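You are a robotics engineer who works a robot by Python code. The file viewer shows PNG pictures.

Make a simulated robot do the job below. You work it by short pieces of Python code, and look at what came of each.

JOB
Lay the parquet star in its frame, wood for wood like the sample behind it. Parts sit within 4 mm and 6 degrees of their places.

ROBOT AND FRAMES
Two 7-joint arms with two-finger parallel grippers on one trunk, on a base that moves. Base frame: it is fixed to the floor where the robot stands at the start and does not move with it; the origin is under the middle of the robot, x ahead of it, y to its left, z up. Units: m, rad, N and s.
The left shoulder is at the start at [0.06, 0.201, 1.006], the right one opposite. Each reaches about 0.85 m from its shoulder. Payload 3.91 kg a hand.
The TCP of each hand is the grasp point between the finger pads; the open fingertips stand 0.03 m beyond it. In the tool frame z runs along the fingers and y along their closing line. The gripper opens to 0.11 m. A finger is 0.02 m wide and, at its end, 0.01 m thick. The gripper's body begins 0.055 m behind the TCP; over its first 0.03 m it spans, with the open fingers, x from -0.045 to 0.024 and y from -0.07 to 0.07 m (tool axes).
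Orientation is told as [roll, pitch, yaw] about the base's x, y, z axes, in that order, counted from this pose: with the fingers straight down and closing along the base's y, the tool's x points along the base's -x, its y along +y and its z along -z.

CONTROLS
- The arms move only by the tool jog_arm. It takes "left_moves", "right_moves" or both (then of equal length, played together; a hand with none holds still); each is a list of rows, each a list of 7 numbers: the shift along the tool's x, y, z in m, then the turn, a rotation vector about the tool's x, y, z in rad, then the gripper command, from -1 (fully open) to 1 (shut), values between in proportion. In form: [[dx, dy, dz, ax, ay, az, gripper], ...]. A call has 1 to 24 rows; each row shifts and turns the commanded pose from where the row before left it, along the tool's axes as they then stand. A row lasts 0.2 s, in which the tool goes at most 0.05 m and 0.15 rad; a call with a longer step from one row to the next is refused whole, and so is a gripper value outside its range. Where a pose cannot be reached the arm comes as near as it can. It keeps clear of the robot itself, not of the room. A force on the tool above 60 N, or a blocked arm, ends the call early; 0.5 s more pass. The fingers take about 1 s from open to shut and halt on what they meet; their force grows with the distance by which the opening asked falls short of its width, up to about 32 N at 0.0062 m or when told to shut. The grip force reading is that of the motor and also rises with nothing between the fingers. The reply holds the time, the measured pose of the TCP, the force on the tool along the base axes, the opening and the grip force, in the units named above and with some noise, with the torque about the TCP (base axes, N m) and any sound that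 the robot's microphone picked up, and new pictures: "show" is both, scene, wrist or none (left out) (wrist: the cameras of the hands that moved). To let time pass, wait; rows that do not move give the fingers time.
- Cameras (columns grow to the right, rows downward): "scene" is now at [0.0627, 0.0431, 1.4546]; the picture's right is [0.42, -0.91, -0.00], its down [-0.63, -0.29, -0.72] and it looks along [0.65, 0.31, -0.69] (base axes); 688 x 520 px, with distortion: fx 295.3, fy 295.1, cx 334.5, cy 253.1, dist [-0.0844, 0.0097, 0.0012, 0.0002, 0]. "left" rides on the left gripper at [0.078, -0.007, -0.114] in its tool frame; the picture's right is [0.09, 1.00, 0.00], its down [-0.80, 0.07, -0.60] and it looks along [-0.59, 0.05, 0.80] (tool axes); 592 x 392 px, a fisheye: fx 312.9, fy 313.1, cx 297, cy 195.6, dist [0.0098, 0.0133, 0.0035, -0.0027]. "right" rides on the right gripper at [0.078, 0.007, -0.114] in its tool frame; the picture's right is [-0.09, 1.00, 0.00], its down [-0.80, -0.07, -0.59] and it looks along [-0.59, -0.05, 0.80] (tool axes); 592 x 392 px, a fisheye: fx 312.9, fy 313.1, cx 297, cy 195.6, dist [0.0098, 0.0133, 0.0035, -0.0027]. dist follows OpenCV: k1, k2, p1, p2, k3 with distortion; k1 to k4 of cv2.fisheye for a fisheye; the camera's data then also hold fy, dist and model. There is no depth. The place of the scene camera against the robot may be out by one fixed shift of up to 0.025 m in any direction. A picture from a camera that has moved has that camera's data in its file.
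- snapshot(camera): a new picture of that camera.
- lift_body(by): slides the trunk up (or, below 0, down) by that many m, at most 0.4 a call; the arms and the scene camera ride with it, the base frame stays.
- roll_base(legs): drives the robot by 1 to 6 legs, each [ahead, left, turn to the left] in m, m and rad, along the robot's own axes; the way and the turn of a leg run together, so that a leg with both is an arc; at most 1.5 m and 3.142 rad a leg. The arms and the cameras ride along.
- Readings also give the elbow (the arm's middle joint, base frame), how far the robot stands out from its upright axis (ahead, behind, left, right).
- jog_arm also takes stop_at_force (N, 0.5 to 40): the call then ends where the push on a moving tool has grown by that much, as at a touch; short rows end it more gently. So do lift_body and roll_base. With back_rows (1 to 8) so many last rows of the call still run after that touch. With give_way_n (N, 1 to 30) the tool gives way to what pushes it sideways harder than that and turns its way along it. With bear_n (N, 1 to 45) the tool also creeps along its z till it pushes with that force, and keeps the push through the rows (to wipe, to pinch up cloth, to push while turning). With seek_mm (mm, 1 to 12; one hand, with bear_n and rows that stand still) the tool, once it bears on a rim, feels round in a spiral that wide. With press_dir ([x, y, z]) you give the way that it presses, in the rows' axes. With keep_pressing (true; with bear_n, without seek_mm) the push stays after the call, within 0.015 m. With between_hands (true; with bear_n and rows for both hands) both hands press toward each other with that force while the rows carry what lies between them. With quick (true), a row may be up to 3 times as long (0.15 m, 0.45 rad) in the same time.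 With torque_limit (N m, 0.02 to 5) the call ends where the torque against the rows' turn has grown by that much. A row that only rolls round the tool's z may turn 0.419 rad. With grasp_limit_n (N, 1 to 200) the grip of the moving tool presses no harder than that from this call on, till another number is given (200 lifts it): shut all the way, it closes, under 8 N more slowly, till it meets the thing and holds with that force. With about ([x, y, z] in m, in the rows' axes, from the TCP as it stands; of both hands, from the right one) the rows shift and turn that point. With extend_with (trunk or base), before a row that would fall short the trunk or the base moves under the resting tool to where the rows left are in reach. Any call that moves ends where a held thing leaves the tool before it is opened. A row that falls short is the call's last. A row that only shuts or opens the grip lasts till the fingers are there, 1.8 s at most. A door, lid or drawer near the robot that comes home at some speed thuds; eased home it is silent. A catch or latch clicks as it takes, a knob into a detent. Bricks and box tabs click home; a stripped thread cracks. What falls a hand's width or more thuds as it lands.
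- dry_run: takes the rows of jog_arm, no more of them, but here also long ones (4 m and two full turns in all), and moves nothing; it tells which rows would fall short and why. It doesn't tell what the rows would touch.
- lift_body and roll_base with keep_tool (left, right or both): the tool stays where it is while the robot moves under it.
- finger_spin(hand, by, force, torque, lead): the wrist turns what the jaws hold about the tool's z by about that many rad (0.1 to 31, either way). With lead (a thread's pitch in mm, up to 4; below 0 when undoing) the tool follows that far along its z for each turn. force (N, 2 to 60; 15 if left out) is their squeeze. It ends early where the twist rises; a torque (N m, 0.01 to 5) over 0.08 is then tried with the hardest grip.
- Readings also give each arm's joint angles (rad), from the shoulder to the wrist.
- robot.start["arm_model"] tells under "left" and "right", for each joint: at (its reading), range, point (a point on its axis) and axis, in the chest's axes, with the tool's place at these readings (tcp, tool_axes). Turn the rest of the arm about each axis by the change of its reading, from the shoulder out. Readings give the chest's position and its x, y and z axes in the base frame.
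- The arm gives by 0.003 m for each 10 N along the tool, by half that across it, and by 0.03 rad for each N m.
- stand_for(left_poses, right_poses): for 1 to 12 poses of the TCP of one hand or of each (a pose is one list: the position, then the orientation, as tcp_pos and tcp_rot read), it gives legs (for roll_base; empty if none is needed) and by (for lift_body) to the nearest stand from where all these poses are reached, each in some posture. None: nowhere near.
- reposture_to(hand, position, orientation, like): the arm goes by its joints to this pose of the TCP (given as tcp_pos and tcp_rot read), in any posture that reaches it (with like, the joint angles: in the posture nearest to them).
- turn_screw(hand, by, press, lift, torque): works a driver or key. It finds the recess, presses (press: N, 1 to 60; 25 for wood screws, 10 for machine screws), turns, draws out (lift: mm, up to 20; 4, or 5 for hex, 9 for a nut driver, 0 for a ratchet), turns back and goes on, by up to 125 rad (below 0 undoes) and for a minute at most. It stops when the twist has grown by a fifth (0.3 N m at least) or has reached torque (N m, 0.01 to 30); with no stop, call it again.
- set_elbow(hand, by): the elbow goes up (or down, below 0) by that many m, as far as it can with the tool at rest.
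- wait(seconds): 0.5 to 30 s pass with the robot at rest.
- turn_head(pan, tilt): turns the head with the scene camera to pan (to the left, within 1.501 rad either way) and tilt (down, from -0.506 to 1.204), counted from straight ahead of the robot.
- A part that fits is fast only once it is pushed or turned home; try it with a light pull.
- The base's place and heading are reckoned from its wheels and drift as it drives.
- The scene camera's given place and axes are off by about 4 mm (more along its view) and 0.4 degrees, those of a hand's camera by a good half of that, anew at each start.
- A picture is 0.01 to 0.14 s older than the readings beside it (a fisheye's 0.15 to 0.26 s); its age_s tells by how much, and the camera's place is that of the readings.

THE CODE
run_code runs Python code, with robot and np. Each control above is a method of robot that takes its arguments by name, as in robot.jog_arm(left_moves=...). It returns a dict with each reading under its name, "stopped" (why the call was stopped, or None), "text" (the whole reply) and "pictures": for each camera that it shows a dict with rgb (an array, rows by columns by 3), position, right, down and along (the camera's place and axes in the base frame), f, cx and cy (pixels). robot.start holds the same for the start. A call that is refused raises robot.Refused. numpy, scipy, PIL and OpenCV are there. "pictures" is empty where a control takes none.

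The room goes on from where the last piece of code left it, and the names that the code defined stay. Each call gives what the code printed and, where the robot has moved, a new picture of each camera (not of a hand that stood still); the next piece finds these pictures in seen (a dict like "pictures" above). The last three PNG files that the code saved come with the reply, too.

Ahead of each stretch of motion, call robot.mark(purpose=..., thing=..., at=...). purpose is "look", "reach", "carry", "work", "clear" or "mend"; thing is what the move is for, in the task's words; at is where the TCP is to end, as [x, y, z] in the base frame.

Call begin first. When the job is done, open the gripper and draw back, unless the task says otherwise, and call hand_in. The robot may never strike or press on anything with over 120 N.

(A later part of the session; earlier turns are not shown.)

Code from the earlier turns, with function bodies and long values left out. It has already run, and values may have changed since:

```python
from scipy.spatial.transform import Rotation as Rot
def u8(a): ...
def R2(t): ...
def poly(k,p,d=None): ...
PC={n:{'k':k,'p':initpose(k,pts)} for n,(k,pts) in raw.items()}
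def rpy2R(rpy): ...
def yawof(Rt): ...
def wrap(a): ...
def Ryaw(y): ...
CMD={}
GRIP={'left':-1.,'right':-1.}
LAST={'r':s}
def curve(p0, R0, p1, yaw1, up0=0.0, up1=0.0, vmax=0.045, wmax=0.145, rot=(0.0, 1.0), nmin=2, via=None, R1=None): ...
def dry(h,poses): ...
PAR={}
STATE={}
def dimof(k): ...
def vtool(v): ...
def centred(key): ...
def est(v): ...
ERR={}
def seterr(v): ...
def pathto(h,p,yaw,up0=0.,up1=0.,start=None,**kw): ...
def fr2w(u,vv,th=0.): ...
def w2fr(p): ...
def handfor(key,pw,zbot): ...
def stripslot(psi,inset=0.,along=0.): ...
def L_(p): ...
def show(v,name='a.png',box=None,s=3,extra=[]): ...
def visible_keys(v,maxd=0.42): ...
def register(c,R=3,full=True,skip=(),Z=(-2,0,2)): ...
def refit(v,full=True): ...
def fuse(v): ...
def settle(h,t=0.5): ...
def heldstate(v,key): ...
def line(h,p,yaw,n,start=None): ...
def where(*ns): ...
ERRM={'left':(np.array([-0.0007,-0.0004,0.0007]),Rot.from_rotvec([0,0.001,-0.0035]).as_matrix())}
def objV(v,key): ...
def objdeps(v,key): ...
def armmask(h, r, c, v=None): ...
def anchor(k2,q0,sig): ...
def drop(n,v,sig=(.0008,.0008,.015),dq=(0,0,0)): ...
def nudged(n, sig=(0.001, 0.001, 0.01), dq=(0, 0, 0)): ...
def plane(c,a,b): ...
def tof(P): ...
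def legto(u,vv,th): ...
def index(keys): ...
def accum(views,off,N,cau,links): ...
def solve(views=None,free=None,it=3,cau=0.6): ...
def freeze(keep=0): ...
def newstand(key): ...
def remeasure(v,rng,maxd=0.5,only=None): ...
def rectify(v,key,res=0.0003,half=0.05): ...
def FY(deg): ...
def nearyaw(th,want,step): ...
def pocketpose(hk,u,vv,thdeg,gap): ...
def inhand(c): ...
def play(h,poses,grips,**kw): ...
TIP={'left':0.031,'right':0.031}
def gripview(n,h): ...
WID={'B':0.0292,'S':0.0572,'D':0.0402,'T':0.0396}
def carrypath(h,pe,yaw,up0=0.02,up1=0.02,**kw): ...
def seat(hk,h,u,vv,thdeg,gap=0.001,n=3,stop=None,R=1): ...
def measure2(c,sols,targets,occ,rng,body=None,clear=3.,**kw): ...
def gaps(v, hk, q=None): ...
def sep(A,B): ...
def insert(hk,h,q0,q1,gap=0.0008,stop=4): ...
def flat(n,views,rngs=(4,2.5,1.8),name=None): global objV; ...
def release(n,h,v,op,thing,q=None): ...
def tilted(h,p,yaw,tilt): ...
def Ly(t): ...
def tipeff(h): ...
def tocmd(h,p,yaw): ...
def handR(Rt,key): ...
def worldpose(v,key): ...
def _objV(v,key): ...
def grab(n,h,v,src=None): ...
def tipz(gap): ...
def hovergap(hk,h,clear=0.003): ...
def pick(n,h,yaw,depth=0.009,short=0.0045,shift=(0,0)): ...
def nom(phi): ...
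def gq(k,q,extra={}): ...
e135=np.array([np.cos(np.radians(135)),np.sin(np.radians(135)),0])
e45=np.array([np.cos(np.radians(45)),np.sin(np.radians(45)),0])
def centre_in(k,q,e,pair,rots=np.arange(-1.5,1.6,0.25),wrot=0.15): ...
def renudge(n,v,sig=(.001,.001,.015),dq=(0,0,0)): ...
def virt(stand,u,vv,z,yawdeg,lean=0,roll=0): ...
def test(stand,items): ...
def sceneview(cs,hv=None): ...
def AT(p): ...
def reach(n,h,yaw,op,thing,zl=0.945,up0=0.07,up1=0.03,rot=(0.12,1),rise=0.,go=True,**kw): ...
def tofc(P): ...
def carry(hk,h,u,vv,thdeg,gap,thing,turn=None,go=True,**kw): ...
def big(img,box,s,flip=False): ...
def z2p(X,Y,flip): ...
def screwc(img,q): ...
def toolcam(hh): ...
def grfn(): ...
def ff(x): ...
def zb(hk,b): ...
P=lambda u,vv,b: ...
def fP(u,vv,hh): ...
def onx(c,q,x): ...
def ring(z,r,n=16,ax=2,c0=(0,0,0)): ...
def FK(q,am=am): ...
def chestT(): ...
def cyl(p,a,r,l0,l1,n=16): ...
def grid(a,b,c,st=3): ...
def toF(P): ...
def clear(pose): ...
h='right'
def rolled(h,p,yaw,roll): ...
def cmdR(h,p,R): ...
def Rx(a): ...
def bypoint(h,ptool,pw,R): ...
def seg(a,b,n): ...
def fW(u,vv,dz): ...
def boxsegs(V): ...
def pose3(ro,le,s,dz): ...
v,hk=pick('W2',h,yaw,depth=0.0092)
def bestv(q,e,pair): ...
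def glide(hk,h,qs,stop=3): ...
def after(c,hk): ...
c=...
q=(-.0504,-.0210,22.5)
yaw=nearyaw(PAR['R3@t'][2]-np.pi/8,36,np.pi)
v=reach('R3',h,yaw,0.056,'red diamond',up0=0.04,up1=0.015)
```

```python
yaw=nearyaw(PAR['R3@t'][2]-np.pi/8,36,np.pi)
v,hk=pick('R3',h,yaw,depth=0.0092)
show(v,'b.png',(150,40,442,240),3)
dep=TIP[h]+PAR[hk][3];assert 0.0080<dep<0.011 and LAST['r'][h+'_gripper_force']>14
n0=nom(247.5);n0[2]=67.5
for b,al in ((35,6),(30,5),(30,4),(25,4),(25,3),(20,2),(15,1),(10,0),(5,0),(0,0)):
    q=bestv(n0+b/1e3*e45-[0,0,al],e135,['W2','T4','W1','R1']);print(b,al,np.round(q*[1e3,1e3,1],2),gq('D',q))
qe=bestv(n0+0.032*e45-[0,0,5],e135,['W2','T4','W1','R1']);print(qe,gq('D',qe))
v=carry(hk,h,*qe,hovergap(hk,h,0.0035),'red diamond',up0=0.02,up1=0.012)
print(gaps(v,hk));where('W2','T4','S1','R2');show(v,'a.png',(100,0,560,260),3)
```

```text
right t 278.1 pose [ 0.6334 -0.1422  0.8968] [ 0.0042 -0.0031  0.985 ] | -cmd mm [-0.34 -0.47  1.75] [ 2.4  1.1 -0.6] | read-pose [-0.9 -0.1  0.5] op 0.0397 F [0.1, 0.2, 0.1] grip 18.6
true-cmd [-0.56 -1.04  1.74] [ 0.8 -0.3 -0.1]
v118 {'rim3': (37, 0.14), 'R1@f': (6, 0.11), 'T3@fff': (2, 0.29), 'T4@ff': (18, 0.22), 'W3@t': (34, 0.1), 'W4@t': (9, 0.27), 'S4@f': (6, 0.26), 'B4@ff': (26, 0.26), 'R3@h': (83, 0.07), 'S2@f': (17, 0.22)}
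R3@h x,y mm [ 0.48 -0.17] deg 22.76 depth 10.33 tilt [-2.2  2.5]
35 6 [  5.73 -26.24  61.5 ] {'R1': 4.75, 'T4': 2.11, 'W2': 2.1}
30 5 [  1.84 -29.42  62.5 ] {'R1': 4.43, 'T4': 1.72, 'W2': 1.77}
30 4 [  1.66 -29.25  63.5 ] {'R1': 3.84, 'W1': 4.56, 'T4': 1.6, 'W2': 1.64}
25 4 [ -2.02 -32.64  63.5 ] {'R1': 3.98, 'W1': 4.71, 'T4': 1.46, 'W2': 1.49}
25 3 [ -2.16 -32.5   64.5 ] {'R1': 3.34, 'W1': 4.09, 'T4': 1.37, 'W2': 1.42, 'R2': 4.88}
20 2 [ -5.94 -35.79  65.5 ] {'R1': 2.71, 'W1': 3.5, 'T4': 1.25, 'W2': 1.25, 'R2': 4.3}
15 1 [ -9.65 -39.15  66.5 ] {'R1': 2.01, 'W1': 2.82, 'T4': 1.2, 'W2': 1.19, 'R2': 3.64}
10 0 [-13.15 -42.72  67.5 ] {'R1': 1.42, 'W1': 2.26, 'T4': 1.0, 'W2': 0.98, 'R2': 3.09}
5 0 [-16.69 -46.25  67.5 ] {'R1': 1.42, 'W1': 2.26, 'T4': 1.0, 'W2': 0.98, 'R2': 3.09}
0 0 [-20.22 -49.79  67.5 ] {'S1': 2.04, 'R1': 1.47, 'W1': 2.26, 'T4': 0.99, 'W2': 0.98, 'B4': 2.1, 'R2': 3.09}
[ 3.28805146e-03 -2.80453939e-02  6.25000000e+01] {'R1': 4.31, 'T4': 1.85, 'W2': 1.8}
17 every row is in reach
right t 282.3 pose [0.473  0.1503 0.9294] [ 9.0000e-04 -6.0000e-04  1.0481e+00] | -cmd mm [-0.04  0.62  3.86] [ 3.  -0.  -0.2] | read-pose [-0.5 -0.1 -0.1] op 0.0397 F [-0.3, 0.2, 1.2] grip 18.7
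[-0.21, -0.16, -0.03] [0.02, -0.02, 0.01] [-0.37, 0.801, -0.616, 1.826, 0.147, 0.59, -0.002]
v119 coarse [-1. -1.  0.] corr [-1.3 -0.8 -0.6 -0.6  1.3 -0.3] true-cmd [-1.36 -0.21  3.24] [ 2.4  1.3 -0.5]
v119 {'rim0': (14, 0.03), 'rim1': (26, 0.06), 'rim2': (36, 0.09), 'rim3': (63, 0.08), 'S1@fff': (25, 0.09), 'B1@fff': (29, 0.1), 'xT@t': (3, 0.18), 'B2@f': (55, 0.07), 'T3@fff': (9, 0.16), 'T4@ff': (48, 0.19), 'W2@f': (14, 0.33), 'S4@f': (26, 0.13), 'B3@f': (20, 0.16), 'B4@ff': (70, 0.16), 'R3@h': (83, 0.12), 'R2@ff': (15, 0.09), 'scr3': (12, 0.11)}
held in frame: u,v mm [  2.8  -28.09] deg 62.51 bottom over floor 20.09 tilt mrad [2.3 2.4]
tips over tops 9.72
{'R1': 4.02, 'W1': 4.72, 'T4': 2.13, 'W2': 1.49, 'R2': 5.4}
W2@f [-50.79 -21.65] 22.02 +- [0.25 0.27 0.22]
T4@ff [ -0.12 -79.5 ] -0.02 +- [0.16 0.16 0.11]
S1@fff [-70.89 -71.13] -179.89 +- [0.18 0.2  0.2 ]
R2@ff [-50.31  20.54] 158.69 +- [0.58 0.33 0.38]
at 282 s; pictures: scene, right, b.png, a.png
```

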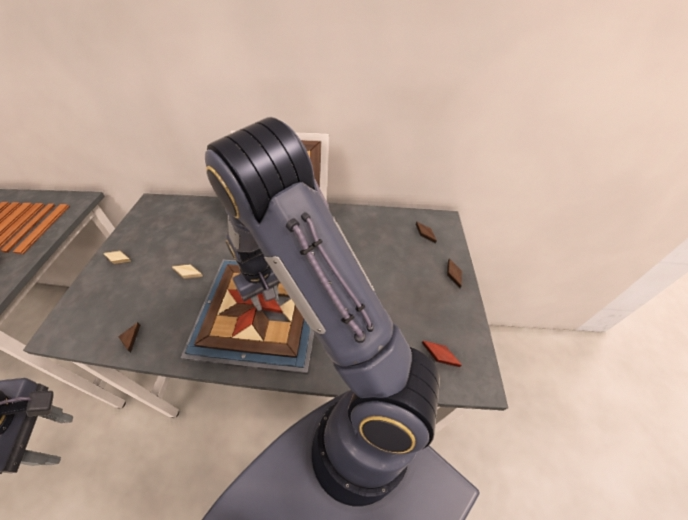

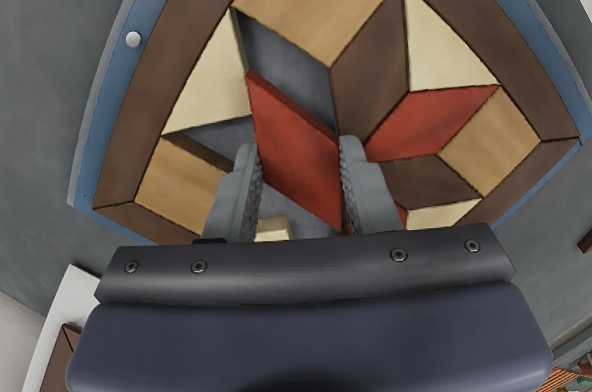

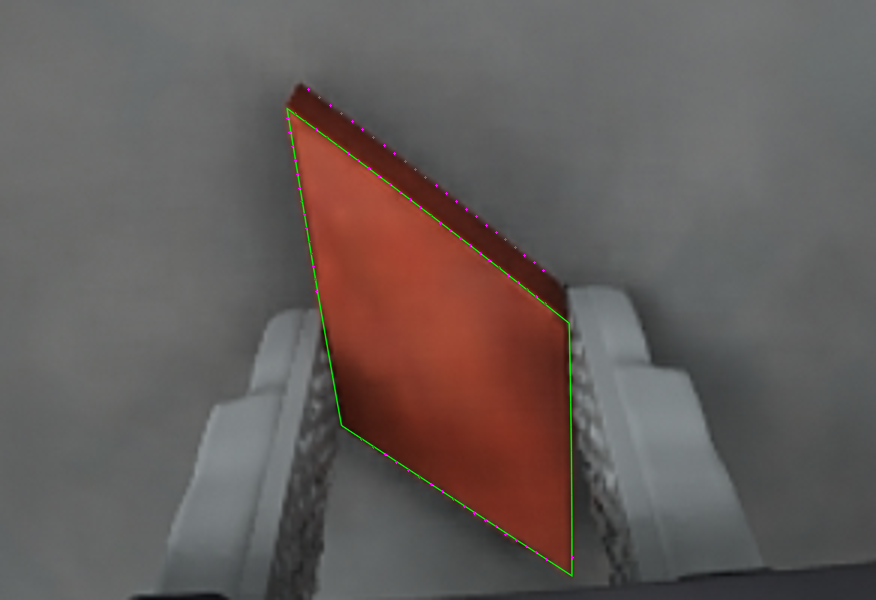

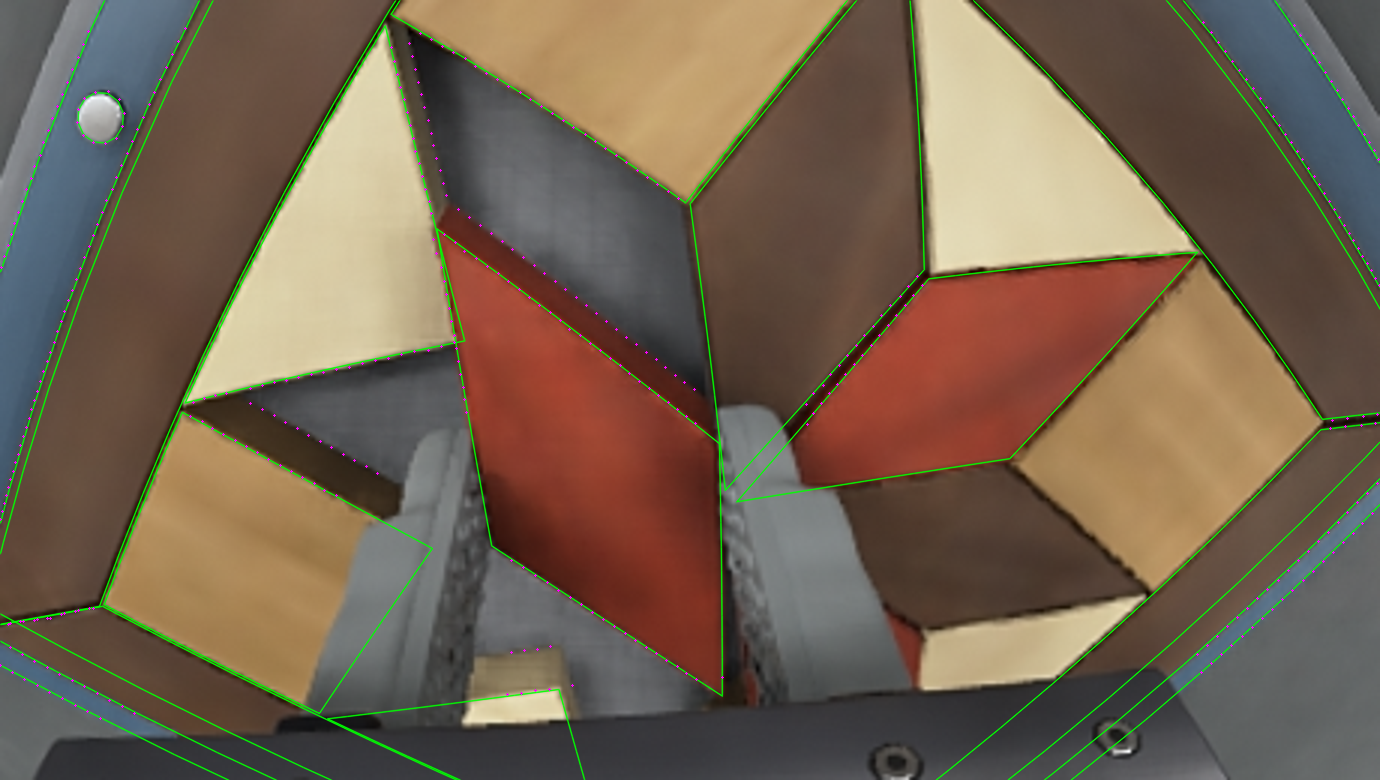

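```python
print(gq('D',(-.0215,-.0504,67.5)))
c=glide(hk,h,[(3.05,-28.25,62.5,5.5),(3,-28.3,62.6,2),(-2.1,-32.6,63.8,1.8),(-7.8,-37.5,66,1.8),(-13.3,-42.7,67.4,1.6),(-18.5,-47.6,67.5,1.3),(-21.4,-50.3,67.5,0.8)])
nudged('W2',(.0005,.0005,.008));nudged('T4',(.0004,.0003,.005))
v=after(c,hk);where('W2','T4','S1');show(v,'a.png',(100,0,560,260),3)
```

```text
{'S1': 0.7, 'R1': 2.76, 'W1': 3.07, 'T4': 1.48, 'W2': 0.55, 'B4': 1.48, 'R2': 3.52}
STOPPED: stopped in row 7 (right hand): the force on the tool changed by as much as was asked; the commanded pose now lies on the row's line, as far along as the tool got
right t 285.4 pose [0.4572 0.1214 0.9183] [-0.004  -0.0019  1.1338] | -cmd mm [-0.5  -0.1   1.51] [ 4.1  0.5 -3.7] | read-pose [-0.9 -0.   1.7] op 0.0397 F [1.3, 0.0, 0.0] grip 18.5
F u,v,z [ 1.19 -0.43] -0.48 [-0.02, -0.04, 0.0]
v120 coarse [ 0. -1. -1.] corr [-1.1 -0.7  0.9 -1.6  1.1  3.4] true-cmd [-1.65 -0.77  2.41] [ 2.5  1.7 -0.3]
v120 {'rim0': (7, 0.15), 'rim1': (17, 0.07), 'rim2': (68, 0.07), 'rim3': (74, 0.2), 'S1@fff': (24, 0.62), 'B1@fff': (13, 0.05), 'xT@t': (20, 0.06), 'B2@f': (70, 0.06), 'T4@fff': (8, 0.16), 'S4@f': (11, 0.13), 'B3@f': (11, 0.38), 'B4@ff': (83, 0.11), 'R3@h': (44, 0.09), 'S3@ff': (1, 0.26), 'scr2': (12, 0.23), 'scr3': (12, 0.1)}
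held in frame: u,v mm [-21.88 -49.62] deg 67.63 bottom over floor 10.42 tilt mrad [-2.1  6.1]
tips over tops 0.05 {'S1': 0.45, 'R1': 3.24, 'W1': 2.83, 'T4': 2.2, 'W2': -0.37, 'B4': 2.2, 'R2': 2.68}
W2@ff [-50.79 -21.63] 22.01 +- [0.56 0.57 0.51]
T4@fff [ -0.13 -79.49] 0.02 +- [0.37 0.25 0.28]
S1@fff [-70.94 -71.12] -179.9 +- [0.18 0.2  0.19]
at 285 s; pictures: scene, right, a.png
```

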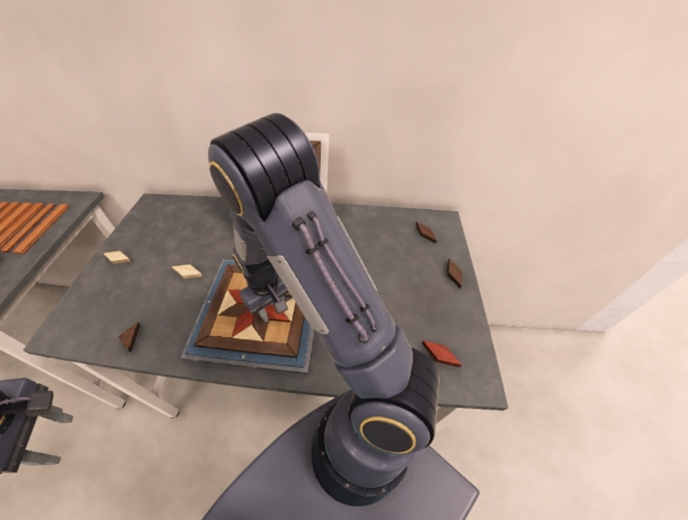

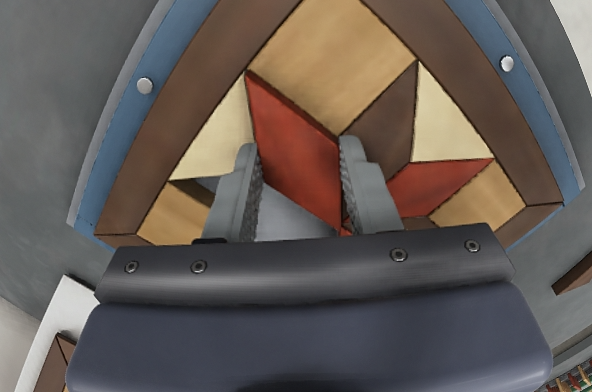

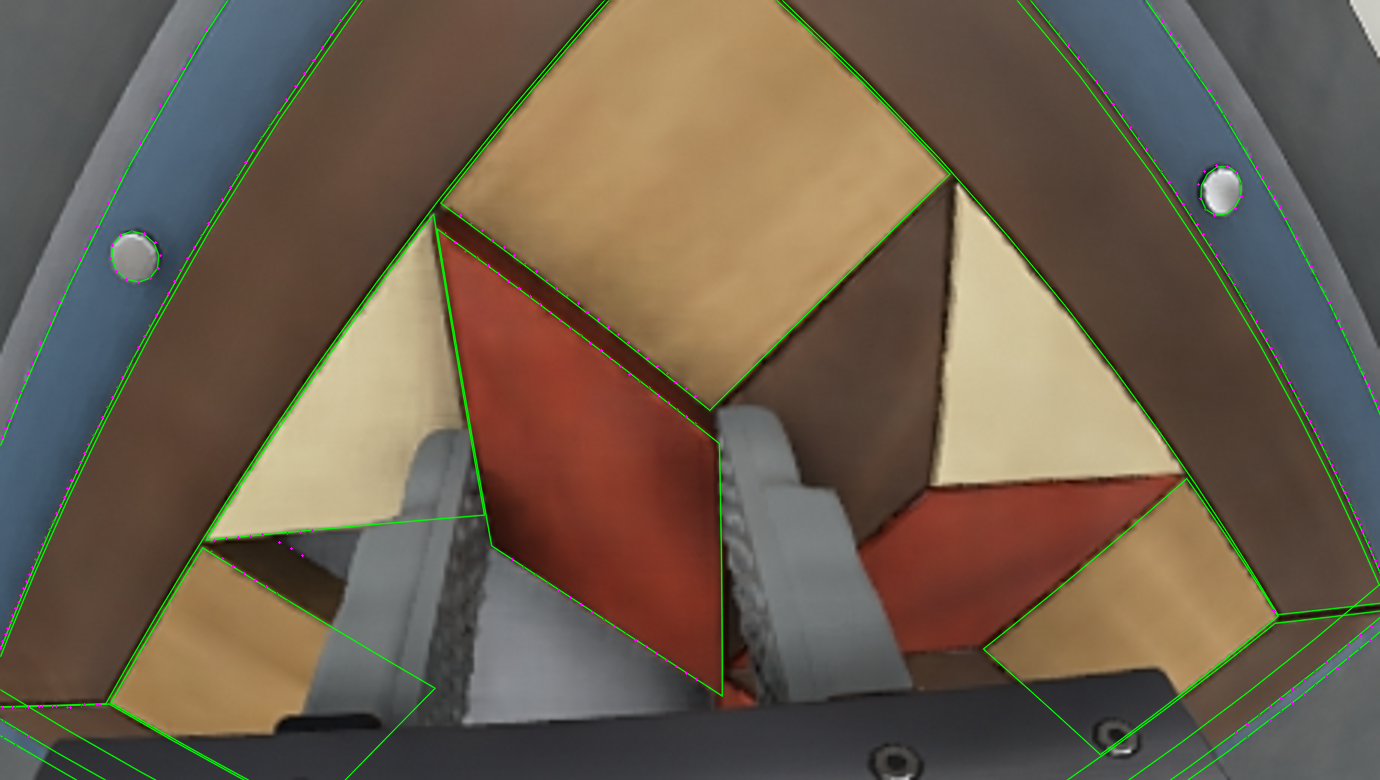

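```python
q=(-.0214,-.0499,67.6)
r=play(h,line(h,*pocketpose(hk,*q,0.0005),1),GRIP[h])
nudged('S1',(.0004,.0003,.005),(-.0002,0,0))
v=release('R3',h,v,0.046,'red diamond',q=q)
where('W2','S1','T4');flat('R3',[v]);show(v,'a.png',(100,0,560,260),3)
for ph in (292.5,337.5,22.5): print(ph,gq('D',nom(ph)))
```

```text
right t 287.0 pose [0.4571 0.1205 0.9195] [-5.0000e-04 -5.0000e-04  1.1354e+00] | -cmd mm [-1.15 -0.89  2.33] [ 2.6  0.9 -1.5] | read-pose [-1.5 -0.4  1. ] op 0.0457 F [0.5, 0.8, 0.4] grip 0.1
v121 {'rim0': (7, 0.13), 'rim1': (17, 0.07), 'rim2': (68, 0.09), 'rim3': (74, 0.14), 'S1@ffff': (5, 0.08), 'B1@fff': (13, 0.07), 'xT@t': (20, 0.04), 'B2@f': (70, 0.11), 'T4@fff': (21, 0.2), 'W2@ff': (1, 1.07), 'S4@f': (8, 0.19), 'B3@f': (11, 0.47), 'B4@ff': (83, 0.1), 'R3@f': (39, 0.14), 'S3@ff': (1, 0.12), 'R2@ff': (1, 0.11), 'scr2': (12, 0.11), 'scr3': (12, 0.2)}
R3@f [-20.7  -49.47] 67.1 +- [0.21 0.4  0.32]
W2@ff [-50.8  -21.78] 21.9 +- [0.56 0.53 0.49]
S1@ffff [-71.07 -71.12] -179.94 +- [0.27 0.35 0.33]
T4@fff [ 4.000e-02 -7.968e+01] 0.12 +- [0.24 0.2  0.24]
R3 shift [ -2.4  -0.8  30.1   3.3  56.3 -44.9] +- [ 1.5  0.9 28.5  4.1 58.2 79.2] corner heights [ 6.9  2.9 -0.3  3.8]
292.5 {'R1': 2.78, 'W1': 1.09, 'T4': 1.53, 'W2': 2.68, 'S4': 1.47, 'B4': 2.29, 'R3': 0.79, 'R2': 2.76}
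337.5 {'R1': 2.49, 'W1': 1.88, 'T3': 1.73, 'W2': 3.62, 'S4': 1.45, 'B3': 2.19, 'R3': 1.56, 'R2': 2.11}
22.5 {'R1': 1.02, 'W1': 1.86, 'T3': 1.11, 'W2': 2.74, 'B3': 2.19, 'R3': 1.69, 'S2': 1.41, 'R2': 2.64}
at 287 s; pictures: scene, right, a.png
```

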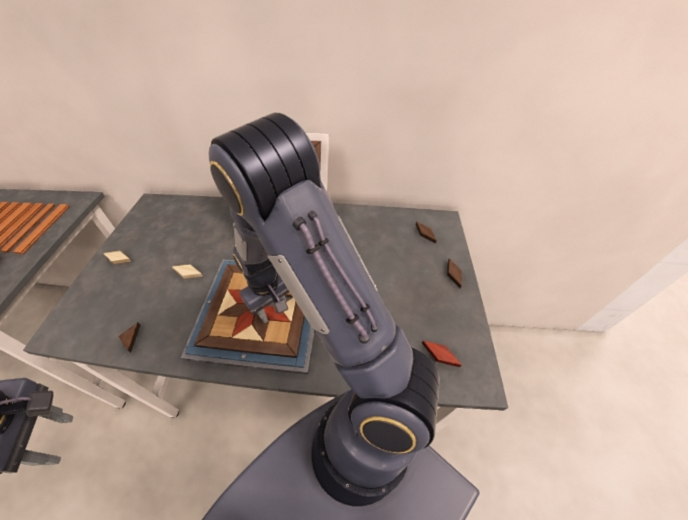

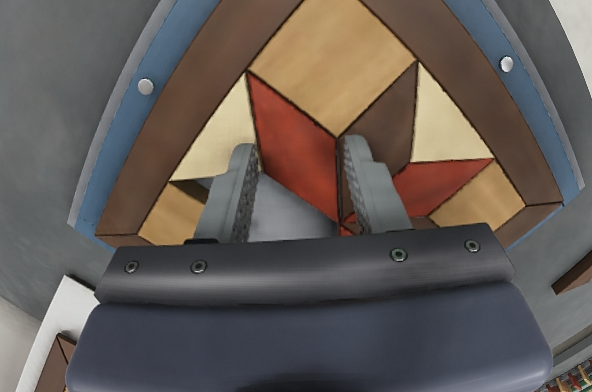

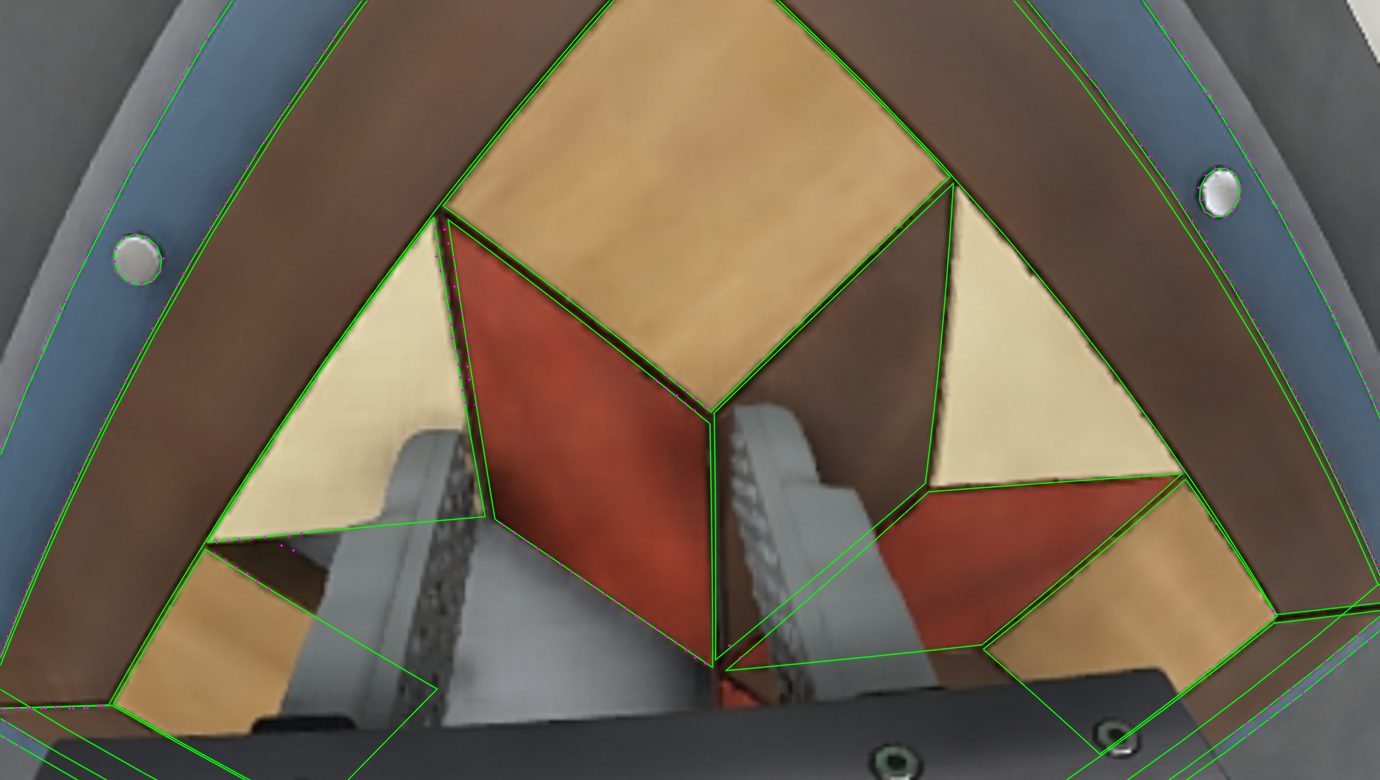

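```python
freeze(2)
yaw=nearyaw(PAR['W4@t'][2]+np.pi/8,33,np.pi);print(np.degrees(wrap(yaw-PAR['frame'][2])))
v=reach('W4',h,yaw,0.056,'dark diamond',up0=0.045,up1=0.015)
where('W4');show(v,'a.png',(100,0,560,260),3)
```

```text
33.096427504596804
14 every row is in reach
right t 290.8 pose [ 0.8212 -0.288   0.9429] [8.300e-03 5.000e-04 9.366e-01] | -cmd mm [ 2.65 -2.97 -0.2 ] [6.4 6.3 4.3] | read-pose [-0.7  0.4  0.1] op 0.0559 F [0.2, 0.4, -0.5] grip 0.0
[1.038, 0.632, -0.546, 1.337, 0.34, 0.92, -1.293]
v122 coarse [ 0.  0. -2.] corr [-0.3  0.1 -0.3 -1.8  0.3  0.7] true-cmd [ 2.36 -2.91 -0.46] [4.6 6.6 5. ]
v122 {'W4@t': (94, 0.14)}
W4@t [ 175.72 -555.82] 10.63 +- [0.33 0.29 0.12]
at 291 s; pictures: scene, right, a.png
```

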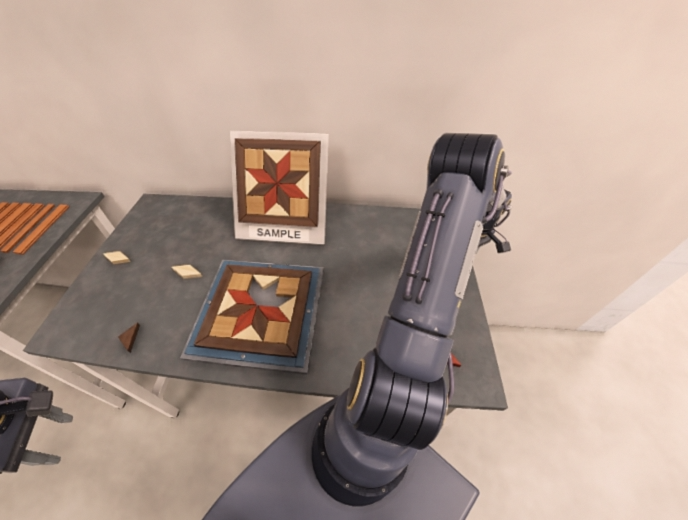

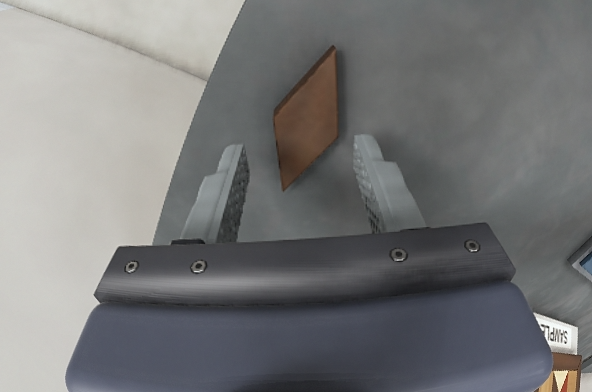

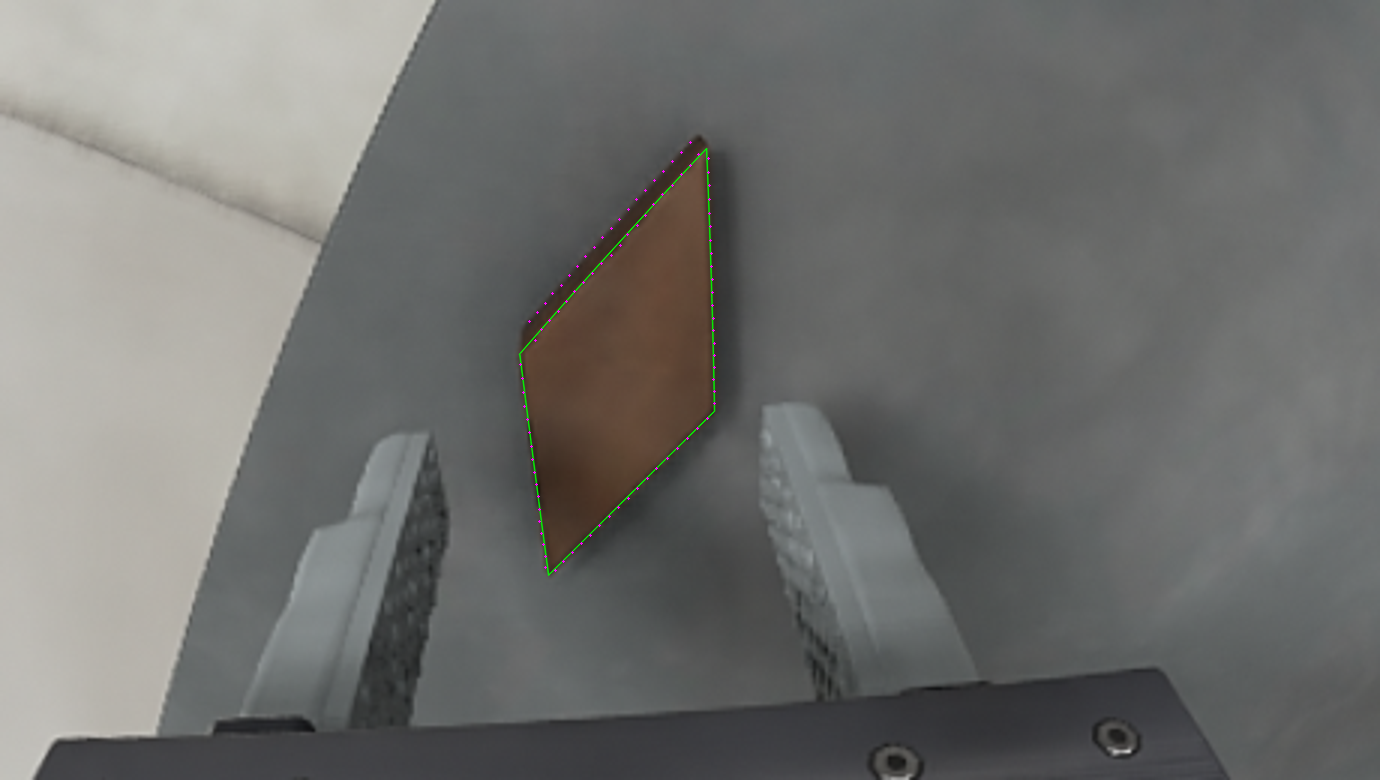

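```python
def blend(h,a=0.2):
    ERR[h]=(ERR[h][0]*(1-a)+ERRM[h][0]*a,Rot.from_rotvec(Rot.from_matrix(ERR[h][1]).as_rotvec()*(1-2*a)+Rot.from_matrix(ERRM[h][1]).as_rotvec()*2*a).as_matrix())
blend(h)
yaw=nearyaw(PAR['W4@t'][2]+np.pi/8,33,np.pi)
v,hk=pick('W4',h,yaw,depth=0.009)
show(v,'b.png',(150,40,442,240),3)
dep=TIP[h]+PAR[hk][3];assert 0.0078<dep<0.011 and LAST['r'][h+'_gripper_force']>14
def heel(hk,h,q,b,rho,side=1):
    # the held part at q (u,v,deg), its lower long edge (tool +y or -y side) b over the laid tops, rolled by rho degrees about that edge
    pe,yaw=handfor(hk,fr2w(q[0],q[1],np.radians(q[2])),PAR['z'][2]+PAR['z'][1]+b);p=PAR[hk]
    P=np.array([-p[0],p[1]+side*WID['D']/2,-p[3]+PAR['z'][1]]);R=Ryaw(yaw)
    return bypoint(h,P,pe+R@P,R@Rx(side*np.radians(rho)))
def carryto(hk,h,posefn,thing,up0=0.02,up1=0.012,turn=None,go=True):
    ERR[h]=ERRM[h];pc,Rc=posefn();p0,R0=CMD[h];path=[(p0+[0,0,d],R0) for d in (0.004,0.013,0.026)]
    y0=yawof(R0)[2];e=yawof(Rc);dy=wrap(e[2]-y0)
    if turn is not None: dy=turn+wrap(dy-turn)
    path+=curve(*path[-1],pc+[0,0,0.024],y0+dy,up0,up1,R1=e[:2],rot=(0.03,0.88),vmax=0.036)+[(pc+[0,0,dz],Rc) for dz in (0.012,0.004,0)]
    d=dry(h,path)['text'];C=np.array([clear(q) for q in path]);print(len(path),d,C.min(0));assert d.startswith('every') and C.min()>30
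    if not go: return path
    robot.mark(purpose='carry',thing=thing,at=L_(pc-[0,0,0.008]))
    r=play(h,path,GRIP[h]);c=settle(h);print(LAST['r'][h+'_mean force'],r[h+'_joint angles'])
    v=register(c);bottom(v,hk);return v
def bottom(v,hk):
    V=objV(v,hk);B=V[len(V)//2:];F=toF(B);hb=(B[:,2]-PAR['z'][2]-PAR['z'][1])*1e3;ctr=F[:,:2].mean(0);d=F[0,:2]-F[2,:2];o={}
    for m,key in STATE.items():
        if '@f' in key:
            s=sep(B[:,:2],poly(PC[m]['k'],PAR[key],dimof(PC[m]['k'])))
            if s<0.005:o[m]=round(float(s*1e3),2)
    print('underside: centre',np.round(ctr,2),'deg',round(np.degrees(np.arctan2(d[1],d[0])),2),'corner heights over tops',np.round(hb,1),o);return ctr
qc=bestv(nom(22.5)-0.0005*e45,e135,['R1','T3']);print(qc,gq('D',qc),gq('D',qc-0.001*e135),gq('D',qc+0.001*e135))
v=carryto(hk,h,lambda:heel(hk,h,qc-0.001*e135,0.0035,7),'dark diamond')
where('R1','T3','S2','R3');show(v,'a.png',(100,0,560,260),3)
```

```text
right t 292.5 pose [ 0.8176 -0.2816  0.8975] [-1.900e-03  5.000e-04  9.273e-01] | -cmd mm [ 1.87  1.08 -0.63] [ 2.   2.4 -2.5] | read-pose [-0.6 -1.8 -0.1] op 0.0398 F [-0.2, 0.3, 0.4] grip 18.7
true-cmd [ 1.33 -0.52 -0.45] [ 1.4  2.9 -1.4]
v123 {'W4@h': (90, 0.12)}
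W4@h x,y mm [-1.16 -0.21] deg -22.46 depth 9.44 tilt [ 1.8 -1. ]
[4.91878867e-02 2.01171830e-02 2.25000000e+01] {'R1': 1.07, 'W1': 1.91, 'T3': 1.06, 'W2': 2.44, 'B3': 2.51, 'R3': 1.26, 'S2': 1.79, 'R2': 2.69} {'R1': 2.07, 'W1': 2.91, 'T3': 0.06, 'W2': 1.74, 'B3': 1.8, 'R3': 1.82, 'S2': 2.5, 'R2': 3.69} {'R1': 0.07, 'W1': 0.91, 'T3': 2.06, 'W2': 3.14, 'B3': 3.22, 'R3': 1.96, 'S2': 1.09, 'R2': 1.69}
24 every row is in reach [151. 198. 239. 229.]
right t 298.0 pose [0.4959 0.2144 0.931 ] [-0.1166 -0.0023  1.1369] | -cmd mm [-0.88  0.55  2.27] [ 6.3  3.5 -2.4] | read-pose [-0.8 -1.3 -2.1] op 0.0398 F [-0.8, -0.6, -0.6] grip 18.7
[-0.35, 0.06, -0.26] [-0.41, 0.974, -0.684, 1.541, 0.122, 0.754, 0.002]
v124 coarse [0. 0. 0.] corr [-1.1 -1.2 -1.1 -1.2 -1.5 -0. ] true-cmd [-1.97 -0.62  1.13] [ 5.1  2.  -2.5]
v124 {'rim0': (43, 0.05), 'rim1': (31, 0.07), 'rim3': (31, 0.13), 'B1@fff': (41, 0.08), 'R1@f': (7, 0.26), 'W1@f': (5, 1.84), 'B2@f': (2, 0.06), 'T3@fff': (32, 0.17), 'W2@ff': (1, 0.09), 'W4@h': (84, 0.19), 'S4@f': (56, 0.11), 'B3@f': (50, 0.07), 'B4@ff': (36, 0.15), 'R3@f': (16, 0.09), 'S3@ff': (2, 0.53), 'R2@ff': (19, 0.18), 'scr1': (8, 0.26)}
underside: centre [48.67 19.46] deg 22.57 corner heights over tops [7.5 2.7 2.6 7.3] {'R1': 1.26, 'W1': 2.2, 'T3': 1.11, 'W2': 2.07, 'B3': 3.1, 'R3': 0.62, 'S2': 2.4, 'R2': 2.81}
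R1@f [20.53 50.45] 68.16 +- [0.17 0.2  0.11]
T3@fff [79.48  0.36] 90.11 +- [0.2  0.18 0.22]
S2@f [70.87 70.54] 90.0 +- [0.16 0.16 0.1 ]
R3@f [-20.66 -49.42] 67.07 +- [0.19 0.37 0.23]
at 298 s; pictures: scene, right, b.png, a.png
```

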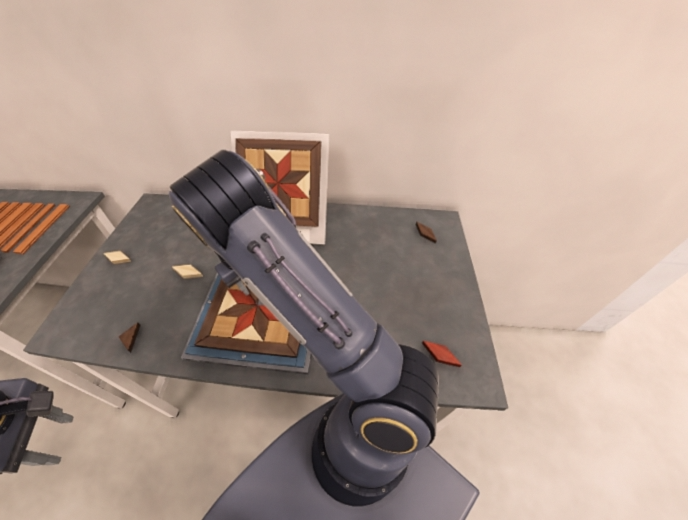

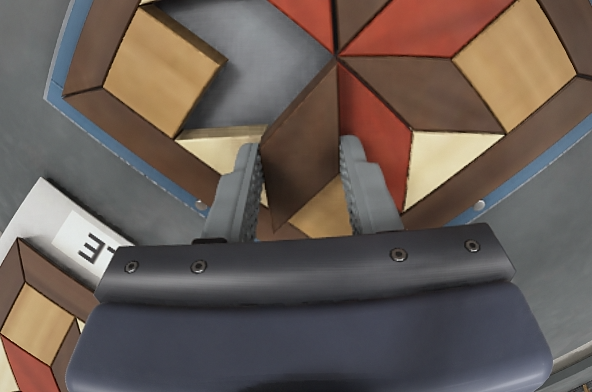

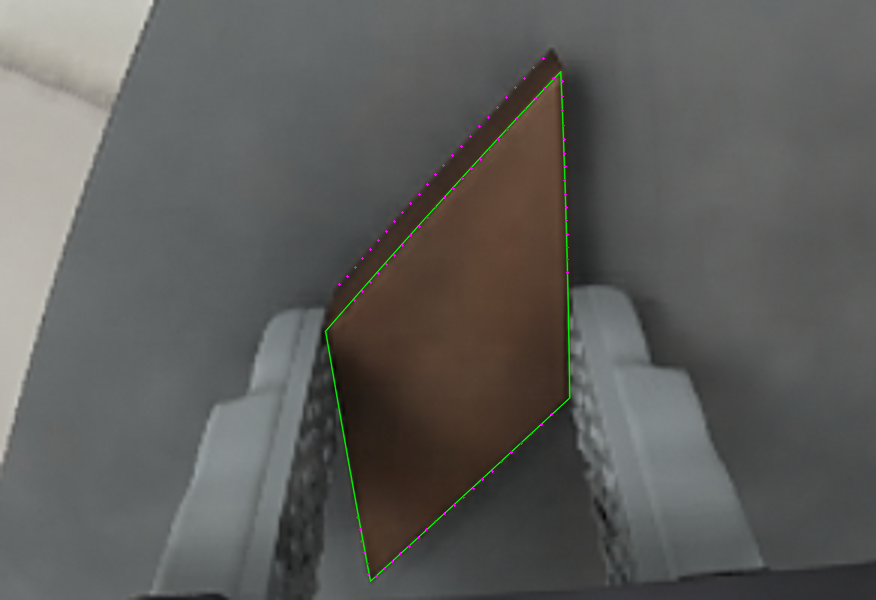

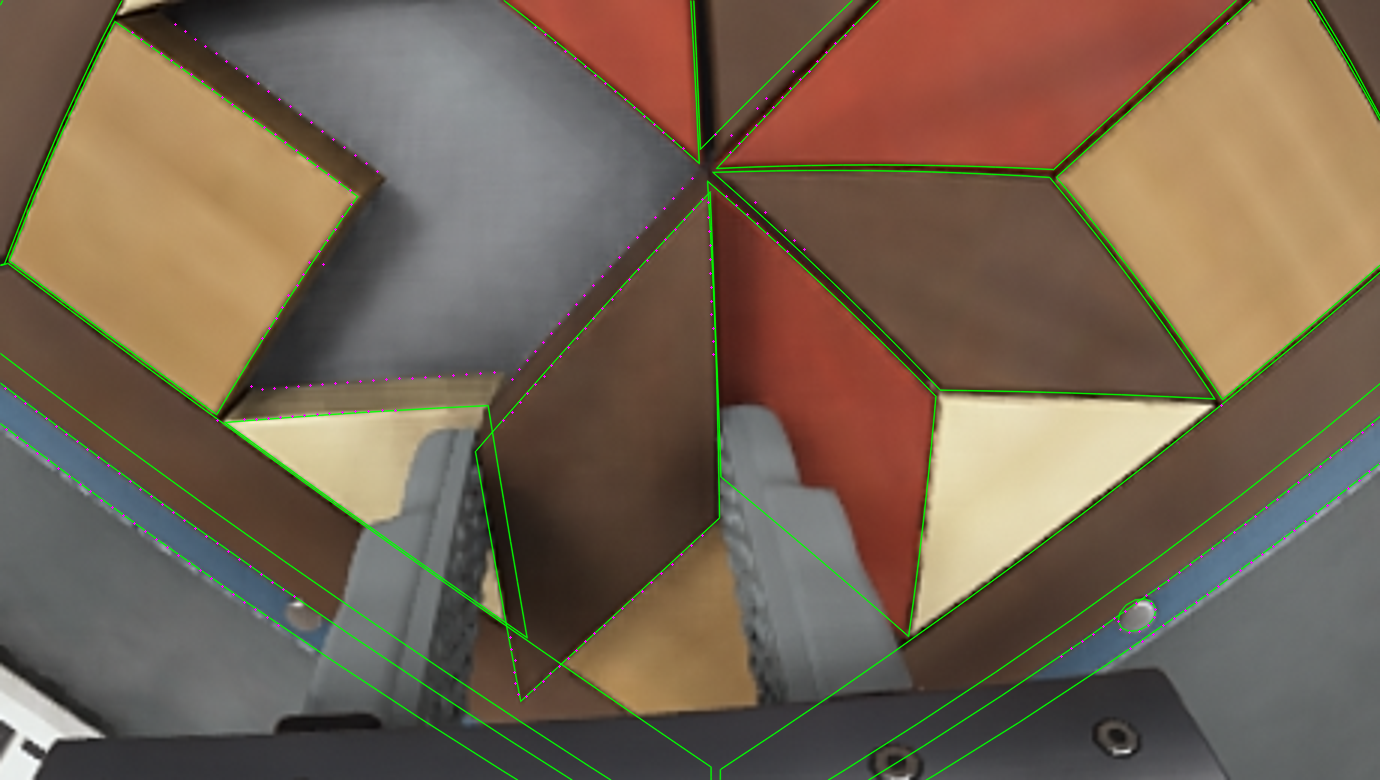

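```python
qc=bestv(nom(22.5)-0.0001*e45,e135,['R1','T3']);qf=bestv(nom(22.5)+0.0011*e45,e135,['R1','T3']);print(gq('D',qc-0.001*e135),gq('D',qc+0.001*e135),qf,gq('D',qf))
def heelin(hk,h,qc,qf,e,side=1,d0=-0.001,d1=0.001,stop=5):
    bf=-(hovergap(hk,h,0)-0.0008)
    S=[(qc+d0*e,.0018,7),(qc+d0*e,-.0022,7),(qc+d0*e,-.0024,7),(qc+d1*e,-.0025,6.7),(qc+d1*e,-.0026,6.3),(qc+d1*e,-.0033,3),(qc+0.6*d1*e,bf+.0006,0),(qf,bf,0)]
    path=[heel(hk,h,q,b,ro,side) for q,b,ro in S]
    r=play(h,path,GRIP[h],stop_at_force=stop)
    if r['stopped']: CMD[h]=(np.array(r[h+'_tcp_pos'])-ERR[h][0],ERR[h][1].T@rpy2R(r[h+'_tcp_rot']))
    c=settle(h);f=LAST['r'][h+'_mean force'];print('F u,v,z',np.round(R2(-PAR['frame'][2]+PAR['st2'][5])@f[:2],2),f[2],LAST['r'][h+'_wrist_torque'])
    return c
c=heelin(hk,h,qc,qf,e135)
nudged('R1',(.0005,.0005,.008));nudged('T3',(.0003,.0004,.005));nudged('W2',(.001,.001,.02),(-.0004,.0006,.01))
v=after(c,hk);bottom(v,hk);where('R1','T3','S2');show(v,'a.png',(100,0,560,260),3)
```

```text
{'R1': 2.08, 'W1': 3.02, 'T3': 0.12, 'W2': 2.36, 'B3': 1.51, 'R3': 2.05, 'S2': 2.21, 'R2': 3.63} {'R1': 0.08, 'W1': 1.05, 'T3': 2.12, 'W2': 3.76, 'B3': 2.93, 'R3': 2.25, 'S2': 0.79, 'R2': 1.63} [5.03192575e-02 2.12485538e-02 2.25000000e+01] {'R1': 1.08, 'W1': 2.61, 'T3': 1.12, 'W2': 3.92, 'B3': 1.37, 'R3': 2.4, 'S2': 0.65, 'R2': 2.63}
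right t 300.5 pose [0.5025 0.2152 0.9214] [-6.0000e-04  1.9000e-03  1.1425e+00] | -cmd mm [0.81 0.87 2.53] [3.1 2.1 2. ] | read-pose [-2.  -2.2 -0.3] op 0.0398 F [0.1, 0.2, -0.1] grip 18.2
F u,v,z [-0.17  0.15] -0.4 [0.01, 0.01, -0.02]
v125 coarse [0. 0. 0.] corr [-2.3 -1.8 -0.1 -1.6  0.2  0.7] true-cmd [-1.53 -0.93  2.45] [1.5 2.3 2.8]
v125 {'rim0': (47, 0.07), 'rim1': (37, 0.07), 'rim3': (32, 0.04), 'B1@fff': (48, 0.12), 'B2@f': (7, 0.2), 'T3@ffff': (37, 0.13), 'W2@fff': (21, 0.17), 'W4@h': (73, 0.17), 'S4@f': (47, 0.08), 'B3@f': (55, 0.09), 'B4@ff': (41, 0.07), 'R3@f': (16, 0.15), 'S3@ff': (1, 0.07), 'R2@ff': (12, 0.49), 'scr1': (7, 0.17)}
held in frame: u,v mm [50.58 20.73] deg 22.8 bottom over floor 11.54 tilt mrad [2.3 2.1]
tips over tops 2.14 {'R1': 1.89, 'W1': 2.96, 'T3': 0.62, 'W2': 2.93, 'B3': 1.21, 'R3': 2.65, 'S2': 0.92, 'R2': 3.37}
underside: centre [50.55 20.7 ] deg 22.8 corner heights over tops [-3.9 -3.8 -3.6 -3.8] {'R1': 1.88, 'W1': 2.93, 'T3': 0.62, 'W2': 2.93, 'B3': 1.25, 'R3': 2.62, 'S2': 0.95, 'R2': 3.37}
R1@ff [20.52 50.44] 68.16 +- [0.53 0.54 0.47]
T3@ffff [79.45  0.33] 90.06 +- [0.37 0.25 0.28]
S2@f [70.87 70.54] 90.0 +- [0.16 0.16 0.1 ]
at 300 s; pictures: scene, right, a.png
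```

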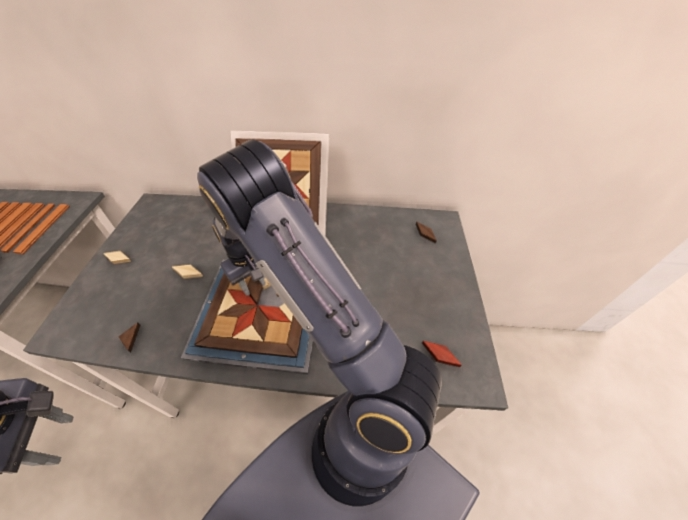

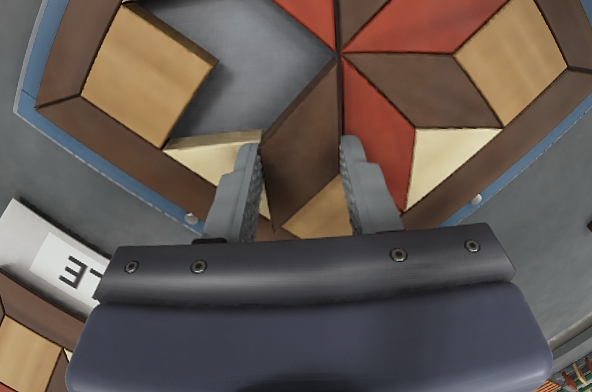

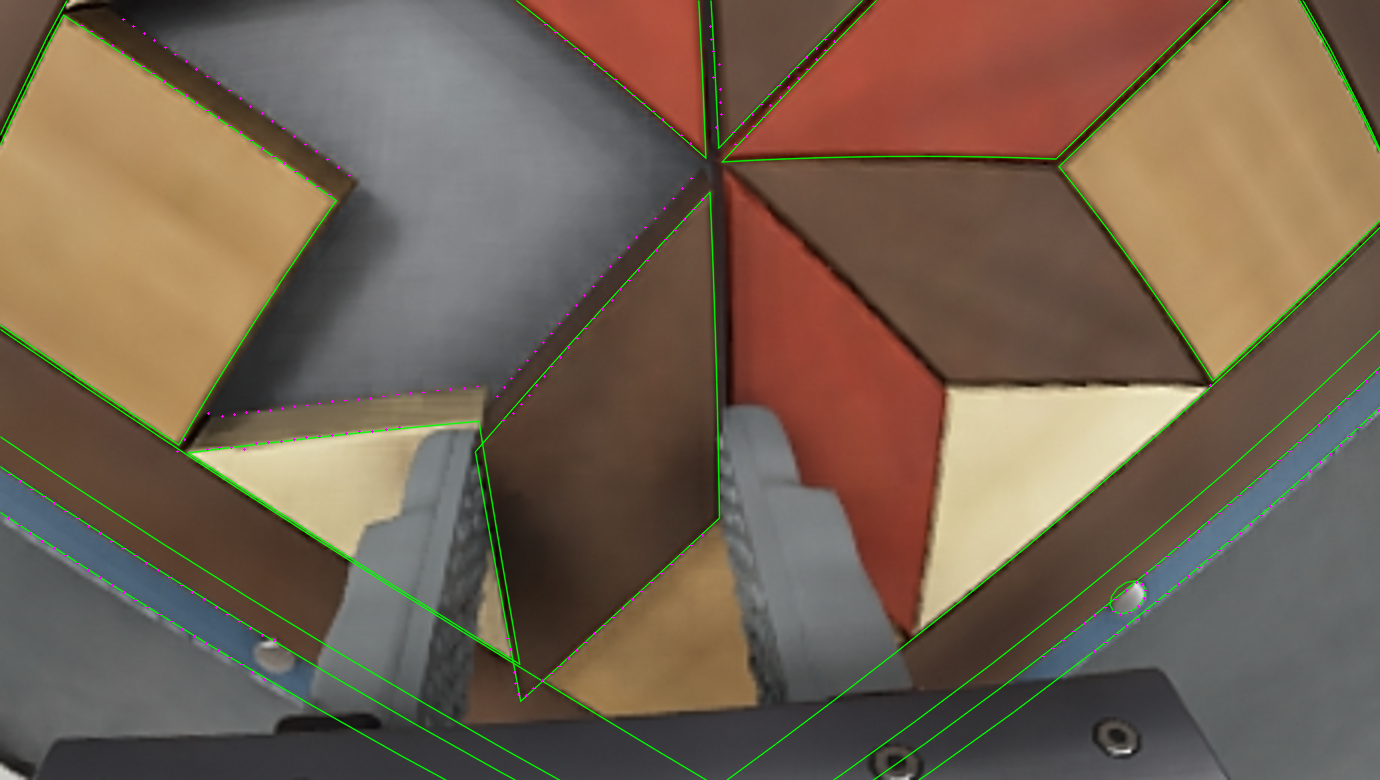

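```python
q=(.0503,.0214,22.5)
r=play(h,line(h,*pocketpose(hk,*q,0.0006),2),GRIP[h])
v=release('W4',h,v,0.046,'dark diamond',q=q)
where('R1','S2','T3');flat('W4',[v]);show(v,'a.png',(100,0,560,260),3)
for ph in (292.5,337.5): print(ph,gq('D',nom(ph)))
```

```text
right t 302.3 pose [0.4998 0.2139 0.9185] [ 5.0000e-04 -6.6000e-03  1.1348e+00] | -cmd mm [-1.37 -0.94  1.23] [ 7.8 -0.1 -0.5] | read-pose [ 0.2 -1.5  0.7] op 0.0457 F [0.4, -0.4, -0.1] grip 0.1
v126 {'rim0': (45, 0.06), 'rim1': (38, 0.08), 'rim3': (33, 0.04), 'B1@fff': (47, 0.1), 'B2@f': (4, 0.39), 'T3@ffff': (42, 0.17), 'W2@fff': (19, 0.16), 'W4@f': (69, 0.28), 'S4@f': (49, 0.15), 'B3@f': (54, 0.1), 'B4@ff': (43, 0.09), 'R3@f': (17, 0.11), 'S2@f': (9, 1.37), 'S3@ff': (1, 0.04), 'R2@ff': (14, 0.44), 'scr1': (7, 0.06)}
W4@f [49.42 21.55] 23.45 +- [0.34 0.29 0.27]
R1@ff [20.52 50.45] 68.16 +- [0.53 0.54 0.47]
S2@f [70.87 70.54] 90.0 +- [0.16 0.16 0.1 ]
T3@ffff [79.53  0.23] 90.01 +- [0.21 0.2  0.23]
W4 shift [ -3.6  -1.5 -23.8   4.7 -14.3 -39.1] +- [ 0.3  0.2  7.3  0.9 13.7 30.5] corner heights [6.3 4.1 3.1 5.3]
292.5 {'R1': 2.5, 'W1': 1.12, 'T4': 1.52, 'W2': 2.94, 'W4': 1.94, 'S4': 1.42, 'B4': 2.26, 'R3': 0.79, 'R2': 2.28}
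337.5 {'R1': 2.31, 'W1': 1.93, 'T3': 1.69, 'W2': 2.7, 'W4': 1.18, 'S4': 1.5, 'B3': 2.17, 'R3': 1.54, 'R2': 1.63}
at 302 s; pictures: scene, right, a.png
```

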